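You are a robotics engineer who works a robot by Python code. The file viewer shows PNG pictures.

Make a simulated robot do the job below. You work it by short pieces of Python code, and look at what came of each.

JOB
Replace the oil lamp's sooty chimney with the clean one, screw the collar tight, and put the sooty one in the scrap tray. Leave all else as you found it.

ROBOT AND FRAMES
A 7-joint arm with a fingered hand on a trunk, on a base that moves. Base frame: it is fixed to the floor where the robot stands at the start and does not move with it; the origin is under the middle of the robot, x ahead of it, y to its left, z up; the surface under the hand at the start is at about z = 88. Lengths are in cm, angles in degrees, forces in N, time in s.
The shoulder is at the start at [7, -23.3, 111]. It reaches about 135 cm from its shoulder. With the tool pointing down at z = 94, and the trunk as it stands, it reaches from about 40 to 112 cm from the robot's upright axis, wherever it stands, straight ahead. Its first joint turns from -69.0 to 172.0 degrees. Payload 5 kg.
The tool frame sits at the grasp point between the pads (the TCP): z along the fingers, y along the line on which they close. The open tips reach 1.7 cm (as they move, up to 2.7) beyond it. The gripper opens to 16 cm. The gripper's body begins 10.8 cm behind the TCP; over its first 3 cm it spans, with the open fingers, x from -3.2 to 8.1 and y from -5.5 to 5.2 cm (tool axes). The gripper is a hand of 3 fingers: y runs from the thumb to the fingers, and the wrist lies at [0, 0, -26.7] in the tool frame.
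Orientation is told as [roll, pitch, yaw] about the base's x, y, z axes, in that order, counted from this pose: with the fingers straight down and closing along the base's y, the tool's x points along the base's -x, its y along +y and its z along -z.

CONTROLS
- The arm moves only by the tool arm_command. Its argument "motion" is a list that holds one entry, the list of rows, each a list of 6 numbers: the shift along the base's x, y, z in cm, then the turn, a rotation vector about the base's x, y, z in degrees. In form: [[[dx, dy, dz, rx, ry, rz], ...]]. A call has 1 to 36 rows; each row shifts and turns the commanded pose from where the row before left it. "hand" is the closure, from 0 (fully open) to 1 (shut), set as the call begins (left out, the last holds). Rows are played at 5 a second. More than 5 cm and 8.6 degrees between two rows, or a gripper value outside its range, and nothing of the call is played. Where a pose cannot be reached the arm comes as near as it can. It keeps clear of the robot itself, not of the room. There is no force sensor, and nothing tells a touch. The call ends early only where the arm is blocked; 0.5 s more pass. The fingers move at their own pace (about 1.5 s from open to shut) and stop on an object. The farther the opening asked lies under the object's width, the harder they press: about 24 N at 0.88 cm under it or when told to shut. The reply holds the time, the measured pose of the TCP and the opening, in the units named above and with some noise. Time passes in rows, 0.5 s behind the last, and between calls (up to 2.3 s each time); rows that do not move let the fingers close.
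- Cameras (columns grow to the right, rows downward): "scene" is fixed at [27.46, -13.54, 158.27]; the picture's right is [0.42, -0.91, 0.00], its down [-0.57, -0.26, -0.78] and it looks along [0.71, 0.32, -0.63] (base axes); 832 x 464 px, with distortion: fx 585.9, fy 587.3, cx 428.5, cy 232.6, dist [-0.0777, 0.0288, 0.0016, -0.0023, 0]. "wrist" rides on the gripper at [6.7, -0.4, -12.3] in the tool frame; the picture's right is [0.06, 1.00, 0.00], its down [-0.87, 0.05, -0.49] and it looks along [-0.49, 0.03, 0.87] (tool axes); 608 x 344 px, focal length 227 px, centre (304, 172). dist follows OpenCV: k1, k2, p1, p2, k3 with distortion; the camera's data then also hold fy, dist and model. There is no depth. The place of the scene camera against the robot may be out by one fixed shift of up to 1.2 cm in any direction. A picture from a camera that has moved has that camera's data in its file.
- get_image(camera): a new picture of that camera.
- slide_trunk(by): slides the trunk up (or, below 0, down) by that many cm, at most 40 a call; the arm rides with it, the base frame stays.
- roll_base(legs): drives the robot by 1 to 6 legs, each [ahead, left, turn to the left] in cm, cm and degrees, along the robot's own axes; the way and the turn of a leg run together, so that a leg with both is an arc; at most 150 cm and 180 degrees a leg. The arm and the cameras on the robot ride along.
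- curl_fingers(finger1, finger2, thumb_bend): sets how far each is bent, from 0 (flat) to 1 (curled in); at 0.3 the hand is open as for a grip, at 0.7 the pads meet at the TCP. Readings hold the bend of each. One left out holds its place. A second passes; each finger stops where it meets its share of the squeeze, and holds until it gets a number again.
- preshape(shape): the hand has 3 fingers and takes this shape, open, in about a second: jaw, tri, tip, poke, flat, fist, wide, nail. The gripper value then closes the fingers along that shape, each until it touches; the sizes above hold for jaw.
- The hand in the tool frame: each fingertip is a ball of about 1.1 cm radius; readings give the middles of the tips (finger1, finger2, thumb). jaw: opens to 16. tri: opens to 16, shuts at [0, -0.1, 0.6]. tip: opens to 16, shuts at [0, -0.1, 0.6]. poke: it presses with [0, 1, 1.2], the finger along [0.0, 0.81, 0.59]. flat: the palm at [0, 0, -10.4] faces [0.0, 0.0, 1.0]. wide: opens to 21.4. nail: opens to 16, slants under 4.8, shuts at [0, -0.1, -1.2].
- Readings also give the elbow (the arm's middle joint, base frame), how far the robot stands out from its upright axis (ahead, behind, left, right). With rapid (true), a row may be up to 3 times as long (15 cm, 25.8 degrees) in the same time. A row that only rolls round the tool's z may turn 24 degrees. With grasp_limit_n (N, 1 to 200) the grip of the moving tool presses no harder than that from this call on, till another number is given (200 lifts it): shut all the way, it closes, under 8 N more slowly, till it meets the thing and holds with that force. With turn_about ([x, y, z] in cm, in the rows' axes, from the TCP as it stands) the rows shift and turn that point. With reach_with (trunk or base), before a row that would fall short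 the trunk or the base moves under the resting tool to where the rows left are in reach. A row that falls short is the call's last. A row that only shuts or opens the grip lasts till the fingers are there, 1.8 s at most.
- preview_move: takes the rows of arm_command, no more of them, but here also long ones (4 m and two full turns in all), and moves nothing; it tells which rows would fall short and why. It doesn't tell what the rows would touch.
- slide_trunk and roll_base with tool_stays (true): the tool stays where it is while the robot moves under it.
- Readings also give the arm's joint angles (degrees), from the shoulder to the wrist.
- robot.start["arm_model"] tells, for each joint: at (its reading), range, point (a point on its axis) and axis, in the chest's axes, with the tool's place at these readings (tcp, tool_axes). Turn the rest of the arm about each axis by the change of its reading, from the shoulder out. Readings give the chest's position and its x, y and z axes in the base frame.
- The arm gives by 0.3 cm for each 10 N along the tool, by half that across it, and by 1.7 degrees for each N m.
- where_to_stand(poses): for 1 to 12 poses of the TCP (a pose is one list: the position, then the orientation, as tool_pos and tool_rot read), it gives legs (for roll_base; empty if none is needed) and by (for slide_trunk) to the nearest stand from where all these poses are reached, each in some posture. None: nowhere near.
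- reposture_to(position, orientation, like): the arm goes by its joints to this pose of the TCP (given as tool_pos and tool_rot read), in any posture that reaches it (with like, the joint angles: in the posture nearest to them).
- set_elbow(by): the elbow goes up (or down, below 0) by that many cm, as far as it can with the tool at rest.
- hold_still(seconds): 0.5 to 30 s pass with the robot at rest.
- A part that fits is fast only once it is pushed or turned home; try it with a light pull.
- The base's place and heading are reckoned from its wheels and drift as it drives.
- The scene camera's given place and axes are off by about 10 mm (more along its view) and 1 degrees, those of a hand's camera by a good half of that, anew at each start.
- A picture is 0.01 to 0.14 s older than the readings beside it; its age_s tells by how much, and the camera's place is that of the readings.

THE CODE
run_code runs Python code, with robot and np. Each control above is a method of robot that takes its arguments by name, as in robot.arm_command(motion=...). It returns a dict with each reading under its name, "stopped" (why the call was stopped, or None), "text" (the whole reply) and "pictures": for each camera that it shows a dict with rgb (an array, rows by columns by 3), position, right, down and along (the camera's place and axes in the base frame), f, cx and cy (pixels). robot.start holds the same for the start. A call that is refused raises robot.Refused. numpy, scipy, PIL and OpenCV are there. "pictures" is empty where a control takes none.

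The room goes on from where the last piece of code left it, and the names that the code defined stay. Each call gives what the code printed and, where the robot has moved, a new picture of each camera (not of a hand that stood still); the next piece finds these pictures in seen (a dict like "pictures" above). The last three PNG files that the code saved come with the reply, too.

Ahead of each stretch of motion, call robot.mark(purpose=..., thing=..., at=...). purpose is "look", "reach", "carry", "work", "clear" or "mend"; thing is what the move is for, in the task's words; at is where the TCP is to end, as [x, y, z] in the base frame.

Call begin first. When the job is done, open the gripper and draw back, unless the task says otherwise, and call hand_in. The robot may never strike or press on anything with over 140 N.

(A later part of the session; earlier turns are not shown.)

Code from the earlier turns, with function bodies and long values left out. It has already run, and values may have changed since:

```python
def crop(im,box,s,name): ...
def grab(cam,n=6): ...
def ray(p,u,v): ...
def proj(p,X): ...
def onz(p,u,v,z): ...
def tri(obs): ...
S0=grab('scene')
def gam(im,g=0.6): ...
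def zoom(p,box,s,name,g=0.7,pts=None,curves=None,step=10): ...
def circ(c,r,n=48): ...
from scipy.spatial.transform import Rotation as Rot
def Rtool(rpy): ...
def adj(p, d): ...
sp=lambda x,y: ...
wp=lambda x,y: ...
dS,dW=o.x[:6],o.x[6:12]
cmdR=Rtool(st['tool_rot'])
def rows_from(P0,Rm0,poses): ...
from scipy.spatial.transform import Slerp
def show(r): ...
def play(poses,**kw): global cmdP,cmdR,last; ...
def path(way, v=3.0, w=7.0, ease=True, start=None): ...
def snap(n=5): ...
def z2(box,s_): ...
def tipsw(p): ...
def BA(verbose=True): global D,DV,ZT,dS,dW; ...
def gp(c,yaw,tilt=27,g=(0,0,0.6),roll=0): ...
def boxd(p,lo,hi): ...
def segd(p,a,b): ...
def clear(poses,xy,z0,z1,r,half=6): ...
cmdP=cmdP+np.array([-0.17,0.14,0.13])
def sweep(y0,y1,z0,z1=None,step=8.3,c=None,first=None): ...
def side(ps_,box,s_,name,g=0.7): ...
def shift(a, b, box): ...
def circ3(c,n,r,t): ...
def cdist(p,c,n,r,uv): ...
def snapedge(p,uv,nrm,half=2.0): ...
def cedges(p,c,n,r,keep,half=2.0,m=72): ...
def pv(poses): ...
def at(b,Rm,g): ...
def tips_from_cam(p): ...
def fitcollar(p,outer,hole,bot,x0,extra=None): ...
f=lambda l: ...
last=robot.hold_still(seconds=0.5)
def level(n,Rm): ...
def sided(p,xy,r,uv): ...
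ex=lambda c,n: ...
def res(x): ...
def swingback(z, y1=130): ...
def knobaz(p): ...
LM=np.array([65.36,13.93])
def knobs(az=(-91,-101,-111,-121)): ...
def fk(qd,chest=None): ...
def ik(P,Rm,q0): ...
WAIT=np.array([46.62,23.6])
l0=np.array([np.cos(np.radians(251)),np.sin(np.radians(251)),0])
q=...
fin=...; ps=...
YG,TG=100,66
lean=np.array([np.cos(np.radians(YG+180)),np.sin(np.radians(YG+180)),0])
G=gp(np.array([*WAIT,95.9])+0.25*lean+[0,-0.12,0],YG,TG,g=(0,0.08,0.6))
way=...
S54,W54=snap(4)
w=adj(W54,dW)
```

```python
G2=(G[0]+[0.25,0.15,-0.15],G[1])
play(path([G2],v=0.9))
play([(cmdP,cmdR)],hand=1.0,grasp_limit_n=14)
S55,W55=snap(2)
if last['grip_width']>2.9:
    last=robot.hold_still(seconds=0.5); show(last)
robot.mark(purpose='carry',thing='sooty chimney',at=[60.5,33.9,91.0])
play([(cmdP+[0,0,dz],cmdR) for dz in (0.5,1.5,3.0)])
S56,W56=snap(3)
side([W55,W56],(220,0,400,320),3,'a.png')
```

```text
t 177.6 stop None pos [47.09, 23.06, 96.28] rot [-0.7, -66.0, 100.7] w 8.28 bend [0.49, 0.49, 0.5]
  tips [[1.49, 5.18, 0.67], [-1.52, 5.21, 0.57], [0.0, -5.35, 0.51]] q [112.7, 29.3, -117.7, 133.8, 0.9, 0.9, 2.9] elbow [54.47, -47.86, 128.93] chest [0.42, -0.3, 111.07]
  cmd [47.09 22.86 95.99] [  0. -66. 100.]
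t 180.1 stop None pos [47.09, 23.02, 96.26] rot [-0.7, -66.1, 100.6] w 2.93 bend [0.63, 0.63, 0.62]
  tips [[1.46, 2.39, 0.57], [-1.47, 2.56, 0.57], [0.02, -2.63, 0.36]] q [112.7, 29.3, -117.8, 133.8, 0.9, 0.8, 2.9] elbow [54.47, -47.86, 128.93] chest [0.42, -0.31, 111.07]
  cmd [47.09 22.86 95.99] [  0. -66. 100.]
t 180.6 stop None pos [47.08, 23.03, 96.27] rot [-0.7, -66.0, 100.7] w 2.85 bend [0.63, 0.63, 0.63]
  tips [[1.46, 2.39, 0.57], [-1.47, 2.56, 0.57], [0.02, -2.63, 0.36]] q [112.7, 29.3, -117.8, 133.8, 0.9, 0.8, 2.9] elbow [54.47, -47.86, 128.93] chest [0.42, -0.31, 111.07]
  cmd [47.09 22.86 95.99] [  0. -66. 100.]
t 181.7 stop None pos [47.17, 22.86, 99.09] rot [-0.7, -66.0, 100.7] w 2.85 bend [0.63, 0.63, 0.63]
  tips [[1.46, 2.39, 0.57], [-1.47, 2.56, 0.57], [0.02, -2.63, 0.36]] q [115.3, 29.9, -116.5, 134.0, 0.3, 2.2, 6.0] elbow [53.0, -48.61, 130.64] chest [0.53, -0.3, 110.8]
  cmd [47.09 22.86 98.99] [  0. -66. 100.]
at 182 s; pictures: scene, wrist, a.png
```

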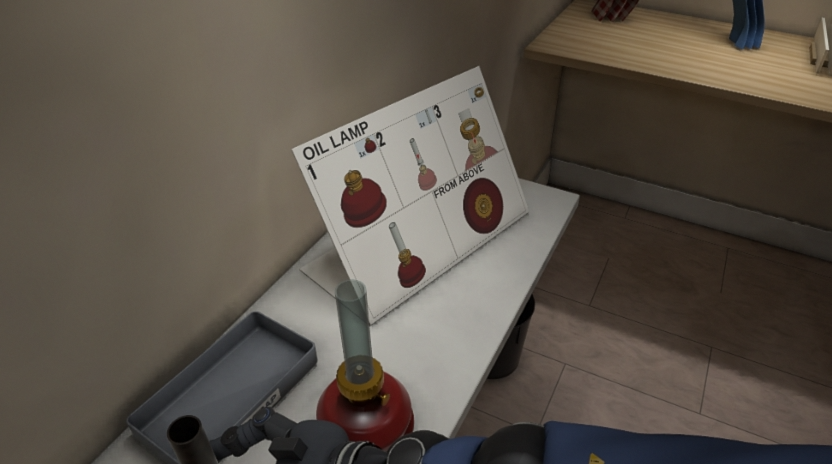

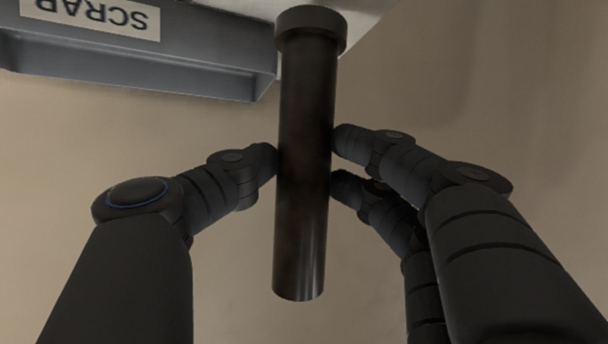

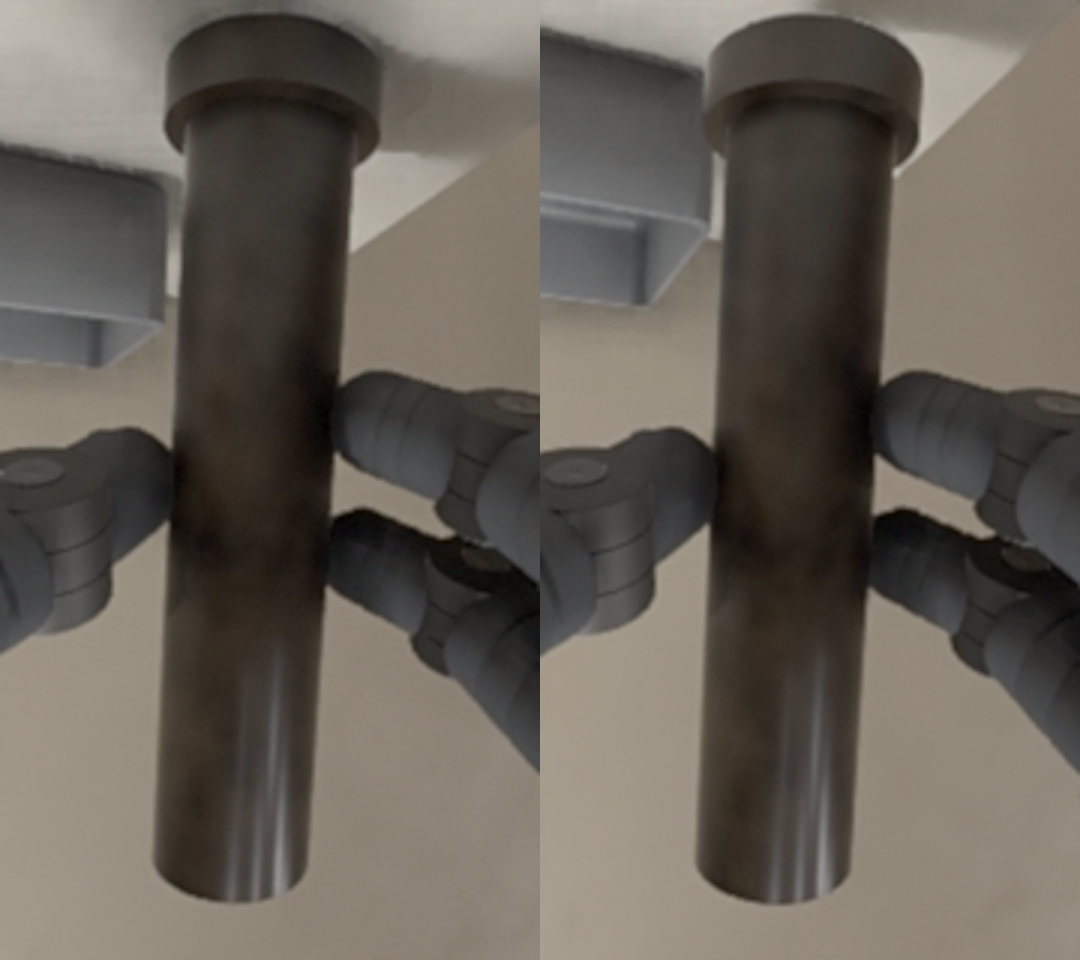

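```python
Pm=np.array(W55['st']['tool_pos']);Rm=Rtool(W55['st']['tool_rot'])
gB=(np.array([46.55,23.75,87.95])-Pm)@Rm; gT=(np.array([46.58,23.7,103.75])-Pm)@Rm; gM=(gB+gT)/2; print(gB.round(2),gT.round(2),gM.round(2))
def final(yf):
    Rf=Rtool([0,90-TG,yf]); a=Rf@(gT-gB); a/=np.linalg.norm(a)
    want=np.array([np.cos(np.radians(yf)),np.sin(np.radians(yf)),-0.028]); want/=np.linalg.norm(want)
    ax=np.cross(a,want); return Rot.from_rotvec(ax).as_matrix()@Rf
cand={}
for yf in(172.2,-7.8):
    Rf=final(yf); sl=Slerp([0,1],Rot.from_matrix([cmdR,Rf]))
    C0=np.array([60.6,33.85+(0.25 if yf>90 else -0.25)-0.15])
    way=[at([48.5,26,102.5],sl(0.18).as_matrix(),gM),at([54.5,30.5,103],sl(0.62).as_matrix(),gM),at([*(C0+[-0.6,-0.3]),98.5],Rf,gM),at([*C0,92],Rf,gM)]
    ps=path(way,v=3.0,w=7.8); cand[yf]=(ps,Rf,C0)
    ends=np.array([[p+m@gB,p+m@gT] for p,m in ps])
    lampp=np.array([[*LM,z] for z in np.linspace(98,113.8,10)])
    dw=min(segd((lampp-p)@m,(0,0,-14),(0,0,-34)).min() for p,m in ps)
    q=np.array(last['joint angles']); ym=0; df=99
    for P_,R_ in ps:
        q=ik(P_,R_,q); pts=fk(q)[2]; ym=max(ym,pts[4,1],pts[5,1]); df=min(df,segd(lampp,pts[3],pts[4]).min(),segd(lampp,pts[4],pts[5]).min())
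    print(yf,len(ps),clear(ps,LM,98,113.85,1.67,half=2.6),'wrist',dw.round(1),'forearm',round(df,1),'ymax',round(ym,1),'ends z',ends[:,:,2].min(1).round(0),'ends y',ends[:,:,1].max().round(1),q.round(0))
    pv(ps+[at([*C0,90],Rf,gM)])
```

```text
[7.27 0.45 4.11] [-7.16  0.35 -2.34] [0.05 0.4  0.88]
172.2 18 {'palm': 4.21, 'cam': 3.44, 'fing': 8.26} wrist 12.3 forearm 14.7 ymax 35.9 ends z [ 92.  94.  95.  95.  96.  96.  97.  98.  98.  99. 100. 100. 100.  99.
  99.  97.  93.  92.] ends y 35.0 [ 143.  -23. -117.  101.  -51.   20.  -49.]
every row is in reach
-7.8 21 {'palm': 6.05, 'cam': 11.36, 'fing': 8.03} wrist 13.8 forearm 15.3 ymax 31.5 ends z [ 92.  93.  95.  95.  96.  96.  97.  97.  98.  98.  99. 100. 100. 100.
 100. 100.  99.  99.  97.  93.  92.] ends y 34.5 [ 123.  -12. -118.   80.  -49.   62.  110.]
every row is in reach
at 182 s; pictures: scene, wrist
```

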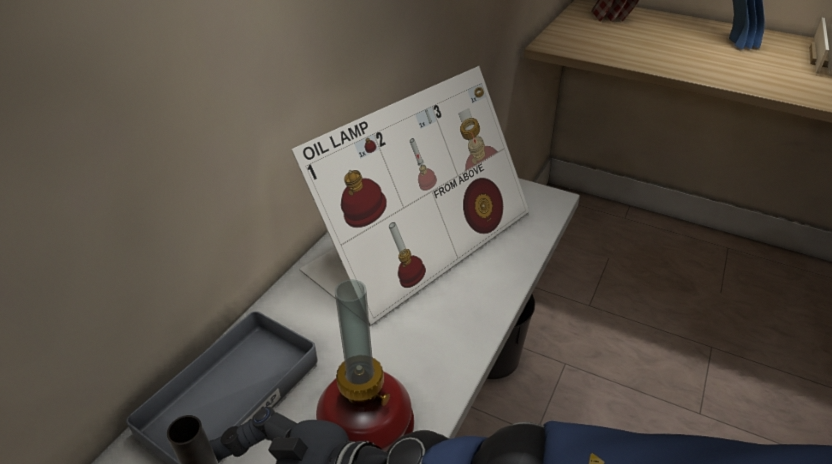

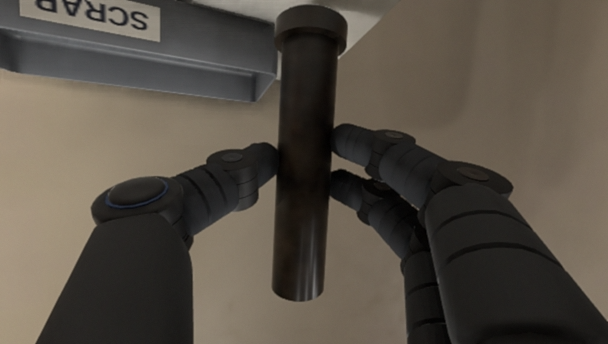

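```python
gB[1]-=0.4;gT[1]-=0.4;gM=(gB+gT)/2
Rf=final(-7.8); sl=Slerp([0,1],Rot.from_matrix([cmdR,Rf])); C0=np.array([60.7,33.55])
way=[at([48.5,26,102.5],sl(0.18).as_matrix(),gM),at([54.5,30.5,103],sl(0.62).as_matrix(),gM),at([*(C0+[-0.6,-0.3]),98.5],Rf,gM),at([*C0,93.2],Rf,gM)]
play(path(way,v=3.0,w=7.8))
S57,W57=snap(3)
print(tips_from_cam(W57)[2].round(2))
zoom(S57,(110,270,350,464),5,'a.png')
```

```text
t 186.2 stop None pos [61.28, 33.64, 94.0] rot [-0.2, 25.7, -7.4] w 2.84 bend [0.63, 0.63, 0.63]
  tips [[1.46, 2.39, 0.57], [-1.47, 2.56, 0.57], [0.02, -2.63, 0.36]] q [124.2, -12.7, -118.5, 79.4, -48.2, 63.8, 110.7] elbow [52.73, -7.47, 139.96] chest [0.54, -0.07, 111.01]
  cmd [61.13 33.5  93.97] [ 0.  25.7 -7.4]
[[60.02 36.17 93.95]
 [62.66 36.   92.67]
 [60.75 31.02 93.52]]
at 186 s; pictures: scene, wrist, a.png
```

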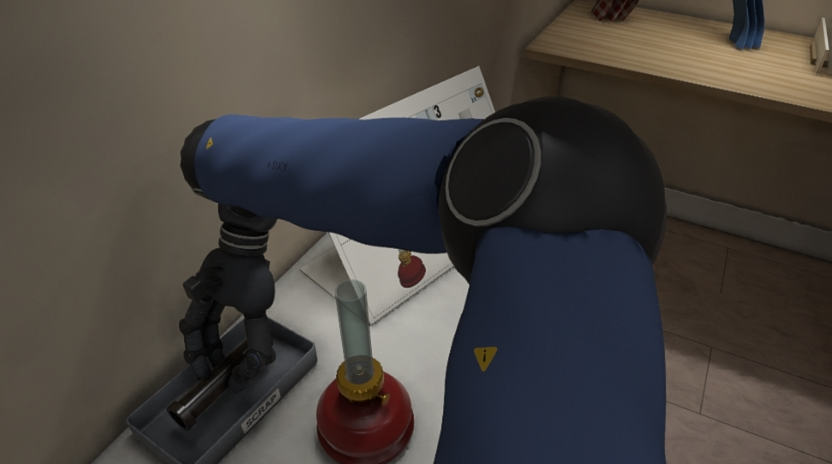

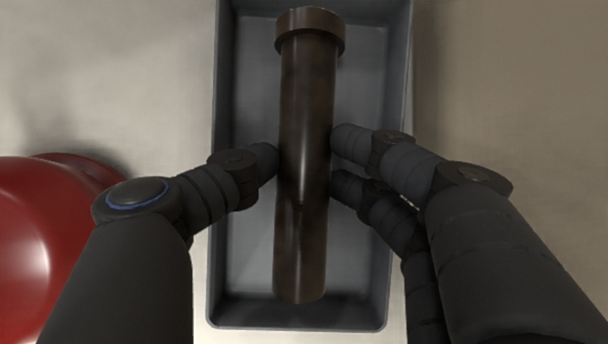

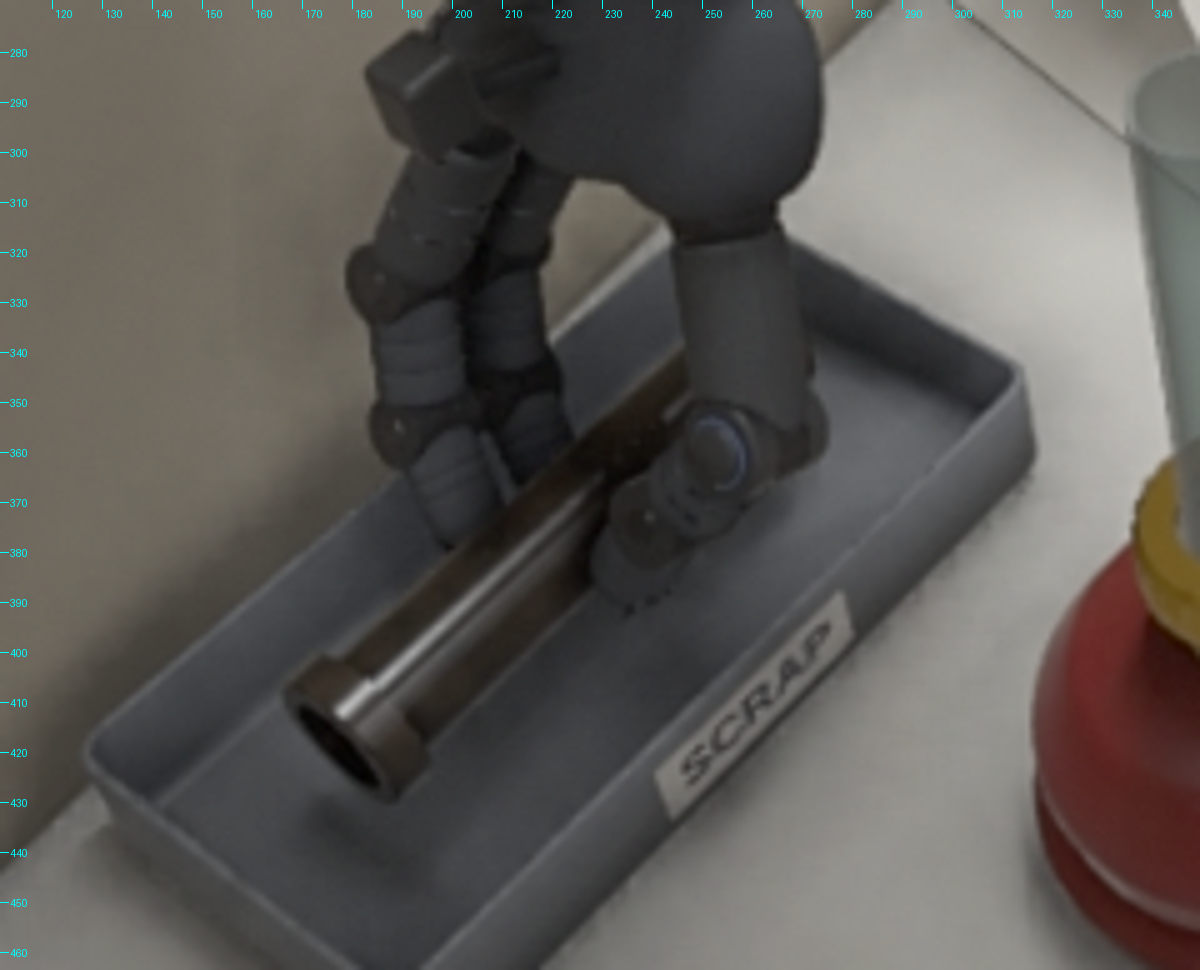

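```python
play([(cmdP+[0,-0.05,-dz],cmdR) for dz in (0.9,1.8,2.5,2.9,3.1)])
S58,W58=snap(3); print(tips_from_cam(W58)[2].round(2))
robot.mark(purpose='clear',thing='sooty chimney',at=[61.1,33.5,90.9])
play([(cmdP,cmdR)],hand=0.71)
S59,W59=snap(3)
side([W58,W59],(180,0,440,344),2.8,'a.png')
side([S58,S59],(110,300,330,464),3.5,'b.png')
```

```text
t 187.5 stop None pos [61.02, 33.75, 91.1] rot [-0.2, 25.8, -7.4] w 2.81 bend [0.63, 0.63, 0.63]
  tips [[1.52, 2.4, 0.77], [-1.47, 2.56, 0.57], [0.02, -2.63, 0.36]] q [121.9, -12.9, -118.8, 79.7, -48.1, 61.5, 110.6] elbow [53.8, -7.36, 137.91] chest [0.56, -0.05, 111.01]
  cmd [61.13 33.45 90.87] [ 0.  25.7 -7.4]
[[59.72 36.29 90.96]
 [62.49 36.09 89.84]
 [60.59 31.11 90.69]]
t 188.6 stop None pos [61.04, 33.71, 91.1] rot [-0.1, 25.7, -7.4] w 4.81 bend [0.58, 0.57, 0.58]
  tips [[1.47, 3.45, 0.66], [-1.41, 3.56, 0.59], [0.02, -3.46, 0.56]] q [121.9, -12.8, -118.7, 79.9, -48.1, 61.3, 110.6] elbow [53.8, -7.36, 137.91] chest [0.55, -0.07, 111.01]
  cmd [61.13 33.45 90.87] [ 0.  25.7 -7.4]
at 190 s; pictures: scene, wrist, a.png, b.png
```

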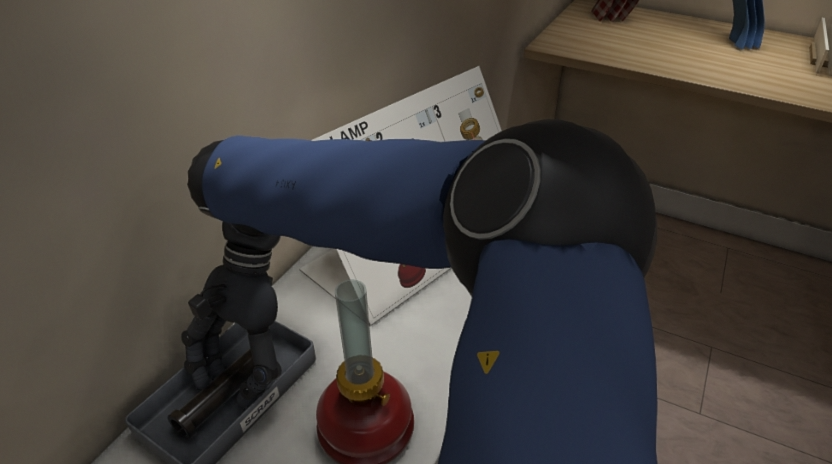

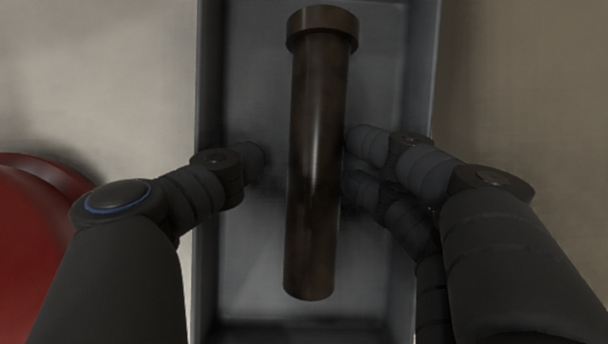

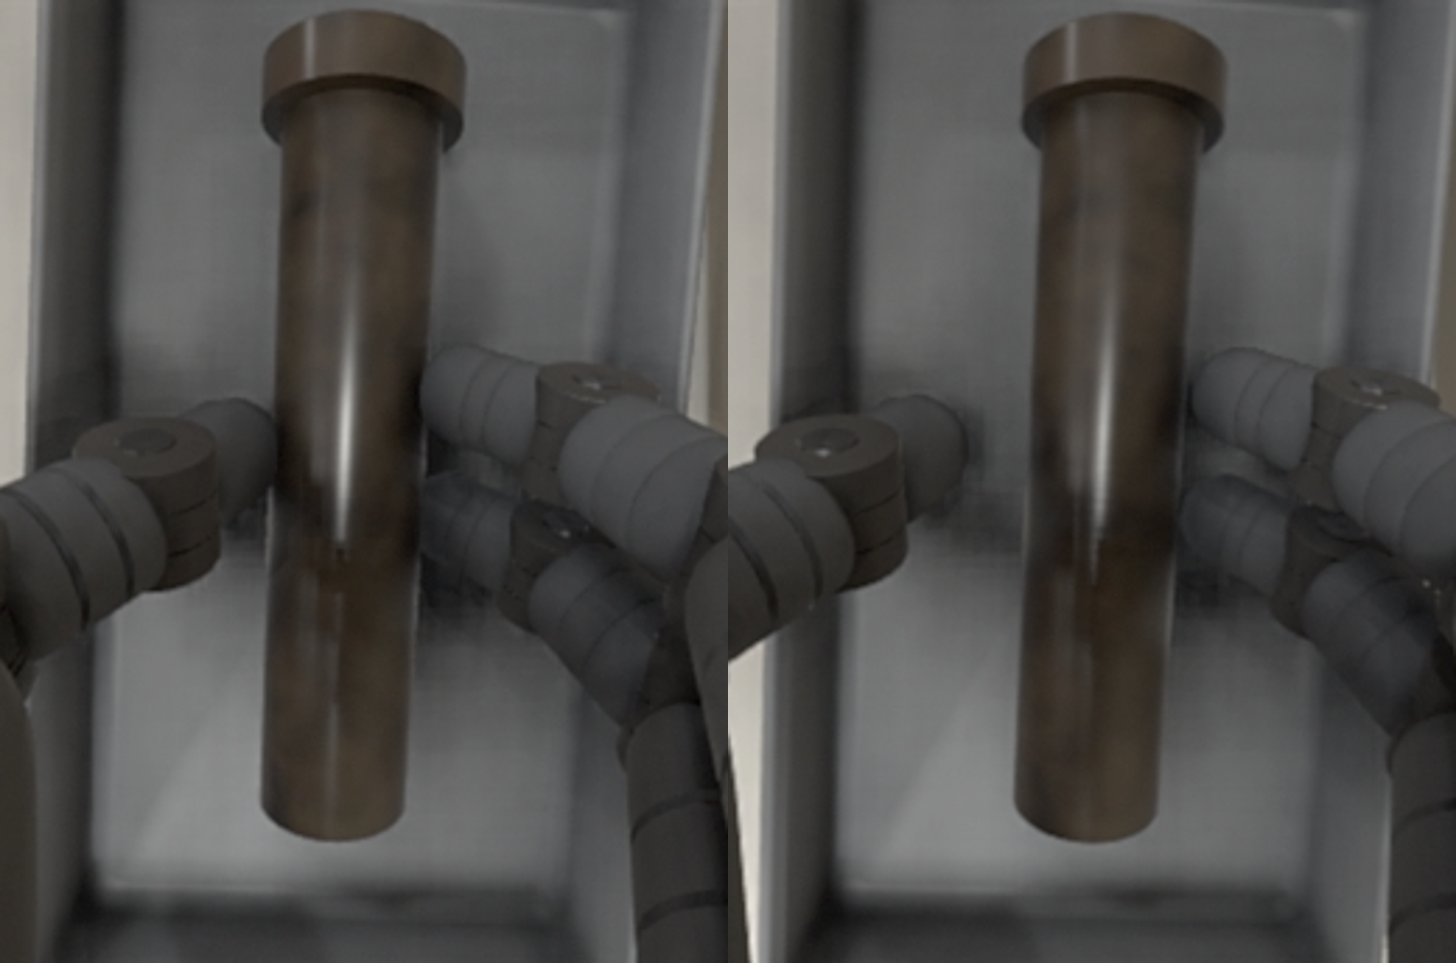

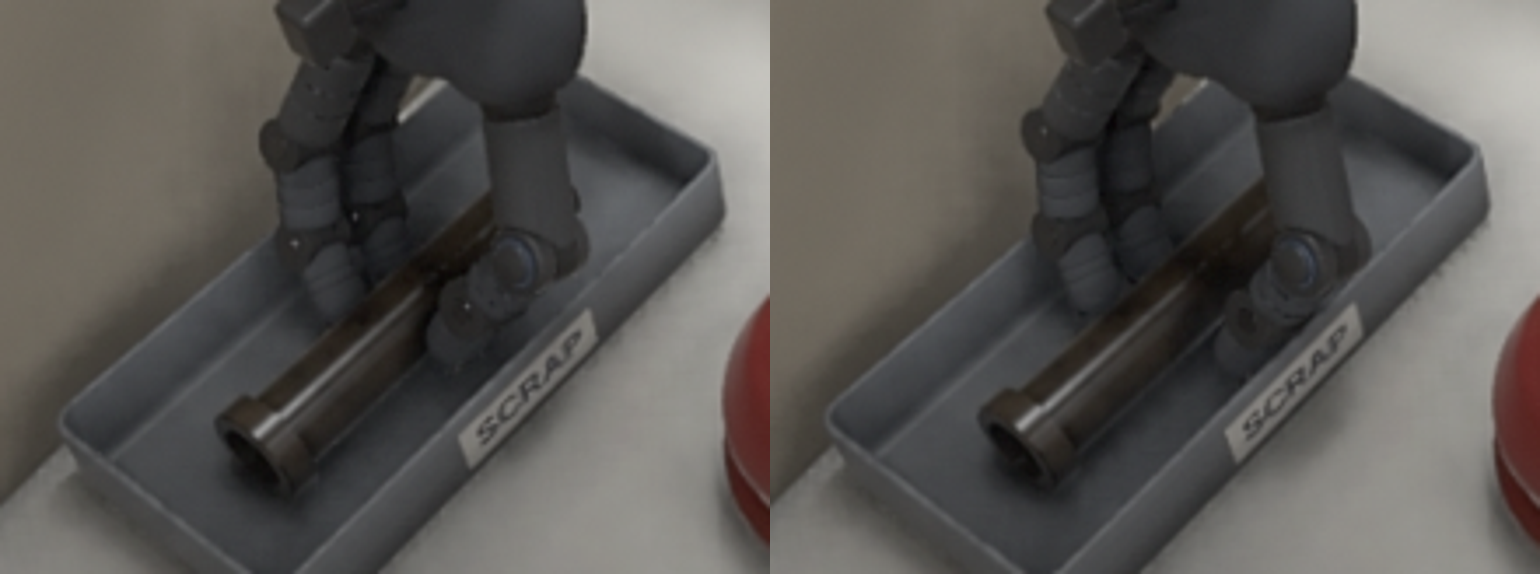

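```python
robot.mark(purpose='clear',thing='sooty chimney',at=[57.0,27.0,119.0])
play([(cmdP+[0,0.05,dz],cmdR) for dz in (0.7,2.0,4.2,7.0)])
ps=path([(np.array([59.5,30.5,108]),Rtool([0,18,-7.4])),(np.array([57,27,119]),Rtool([0,8,-7.4]))],v=3.0)
print(clear(ps,LM,98,113.85,1.67,half=9.2)); pv(ps)
play(ps,hand=0.0)
S60,W60=snap(4)
side([S0,S60],(110,260,440,464),2.4,'a.png')
zoom(W60,(0,0,608,344),2.5,'b.png',step=50)
print('tray',shift(S0,S60,(285,330,320,375)),'card',shift(S0,S60,(370,290,440,330)))
```

```text
t 191.7 stop None pos [60.93, 33.84, 97.82] rot [-0.2, 25.7, -7.4] w 4.62 bend [0.58, 0.59, 0.58]
  tips [[1.47, 3.45, 0.66], [-1.53, 3.38, 0.56], [0.02, -3.46, 0.56]] q [126.4, -12.6, -117.2, 78.2, -50.8, 66.6, 109.1] elbow [51.52, -7.91, 141.52] chest [0.54, -0.05, 111.01]
  cmd [61.13 33.5  97.87] [ 0.  25.7 -7.4]
{'palm': 9.1, 'cam': 14.51, 'fing': 4.64}
every row is in reach
t 194.0 stop None pos [56.69, 27.36, 118.86] rot [-0.2, 8.2, -7.3] w 15.85 bend [0.3, 0.3, 0.3]
  tips [[1.5, 9.02, 0.69], [-1.49, 9.07, 0.63], [-0.03, -9.22, 0.46]] q [149.2, -6.1, -113.6, 87.7, -54.9, 67.4, 109.5] elbow [36.61, -14.07, 158.17] chest [0.44, 0.02, 110.91]
  cmd [ 57.  27. 119.] [ 0.   8.  -7.4]
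tray (-1.7, -1.55, 0.992) card (-1.31, 0.85, 0.968)
at 194 s; pictures: scene, wrist, a.png, b.png
```

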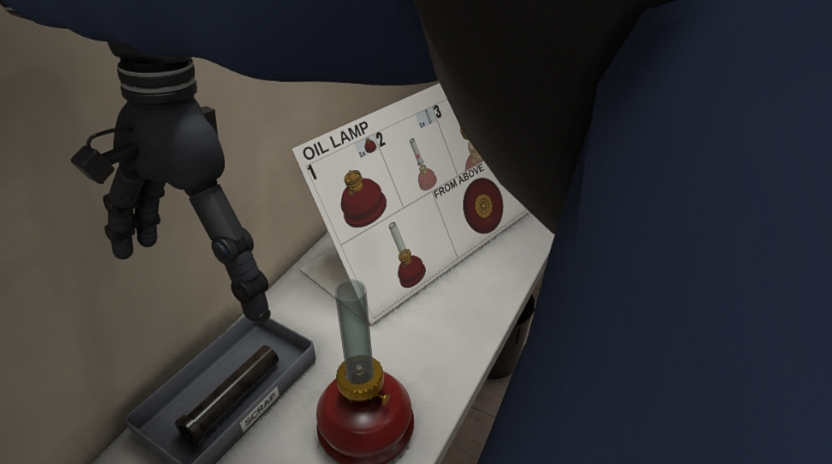

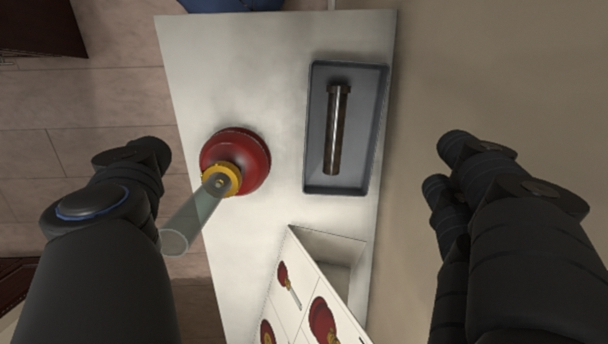

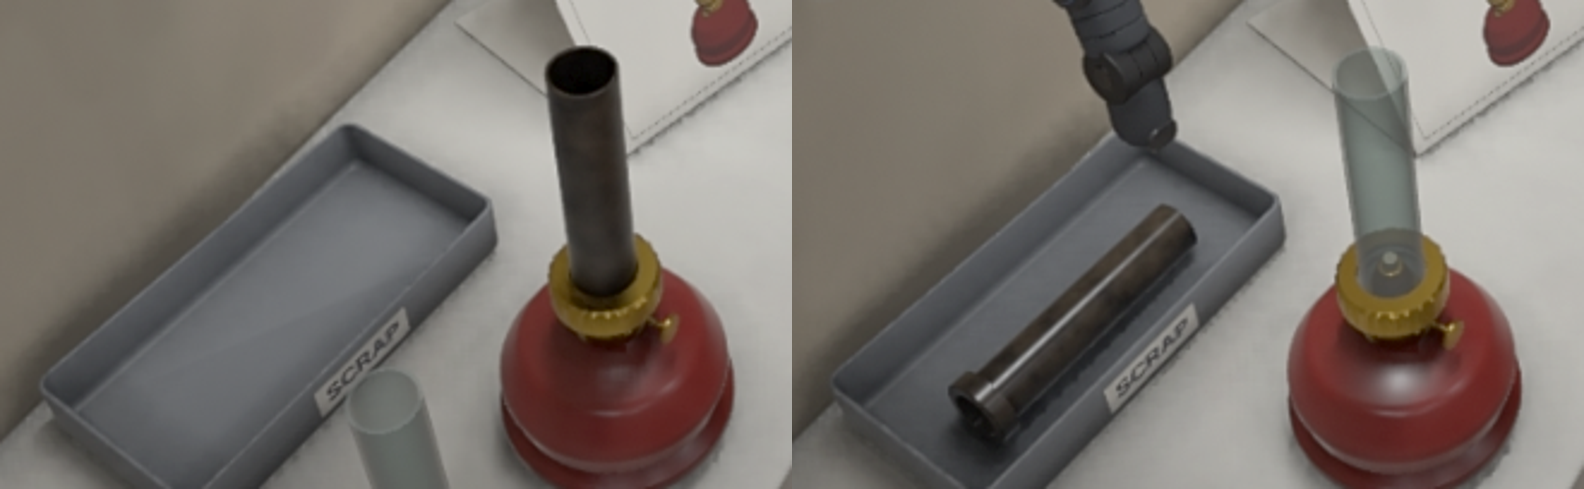

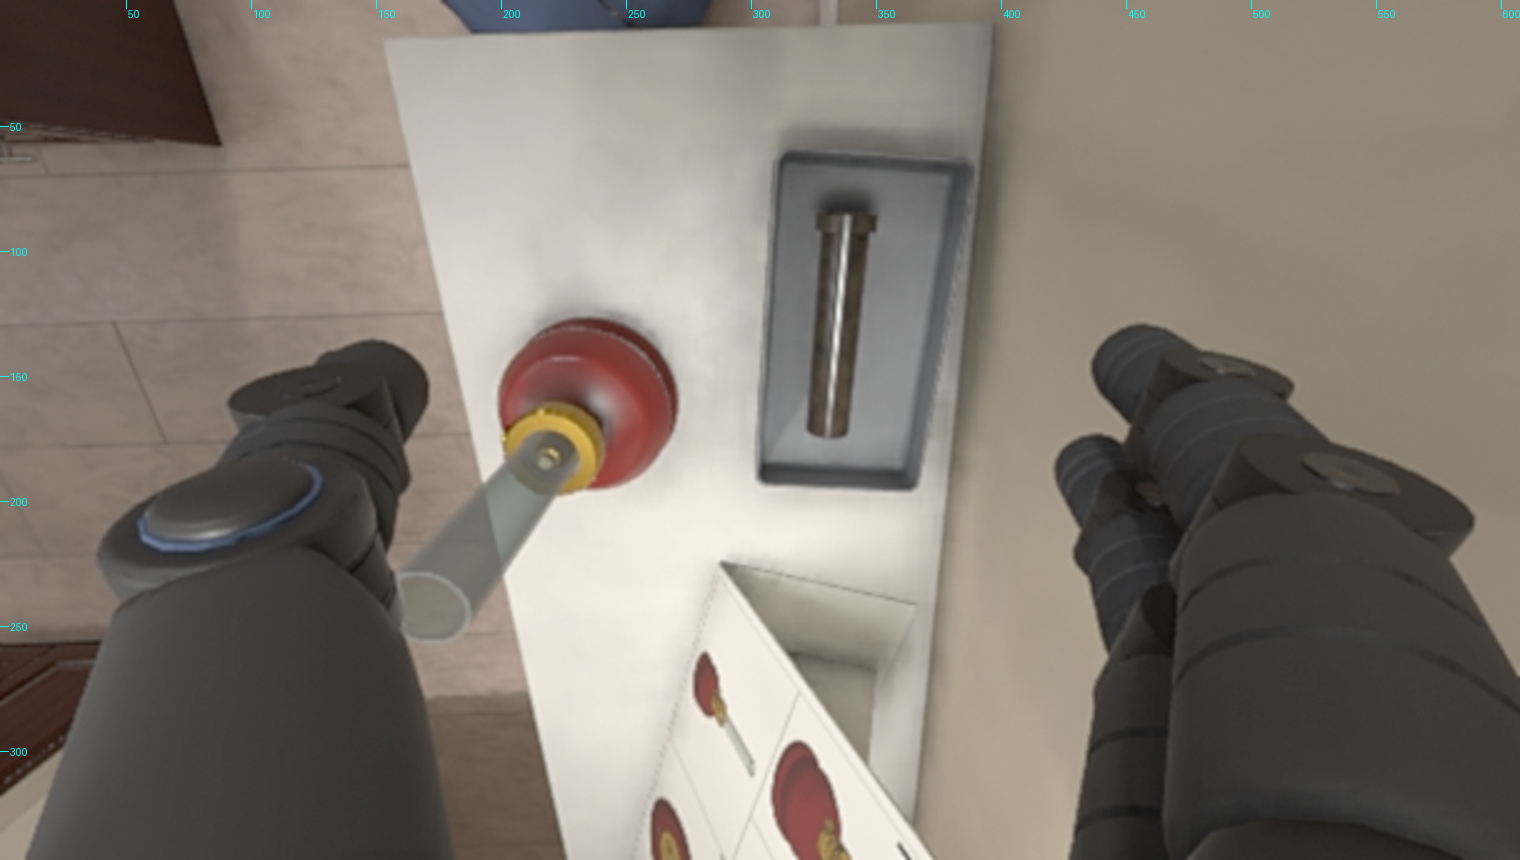

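```python
last=robot.hold_still(seconds=2)
S61,W61=snap(3)
print('sooty',shift(S60,S61,(170,400,215,448)),'lamp',shift(S60,S61,(330,350,400,410)),'card',shift(S0,S61,(392,250,432,292)),shift(S0,S61,(295,262,330,295)))
side([S60,S61],(110,260,440,464),2.4,'a.png')
```

```text
sooty (-0.0, 0.0, 1.0) lamp (-0.0, 0.0, 1.0) card (0.02, 0.01, 1.0) (-0.03, -0.01, 0.999)
at 196 s; pictures: scene, wrist, a.png
```

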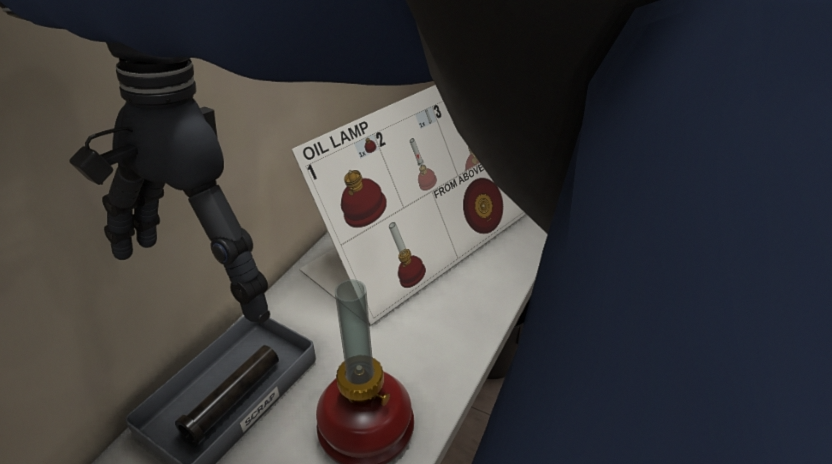

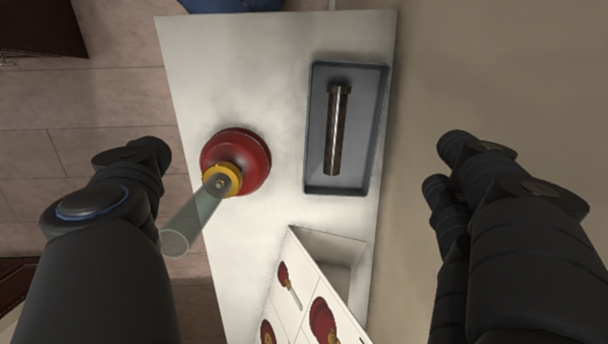

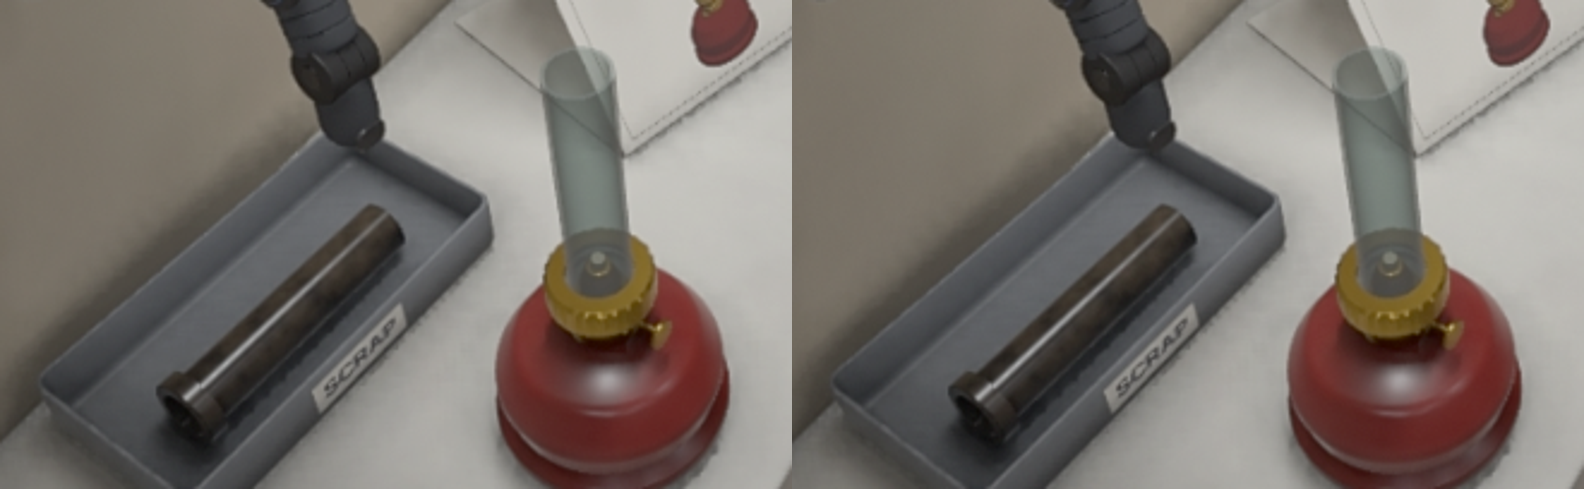

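Request:
hand_in()

```text
Handed in.
```

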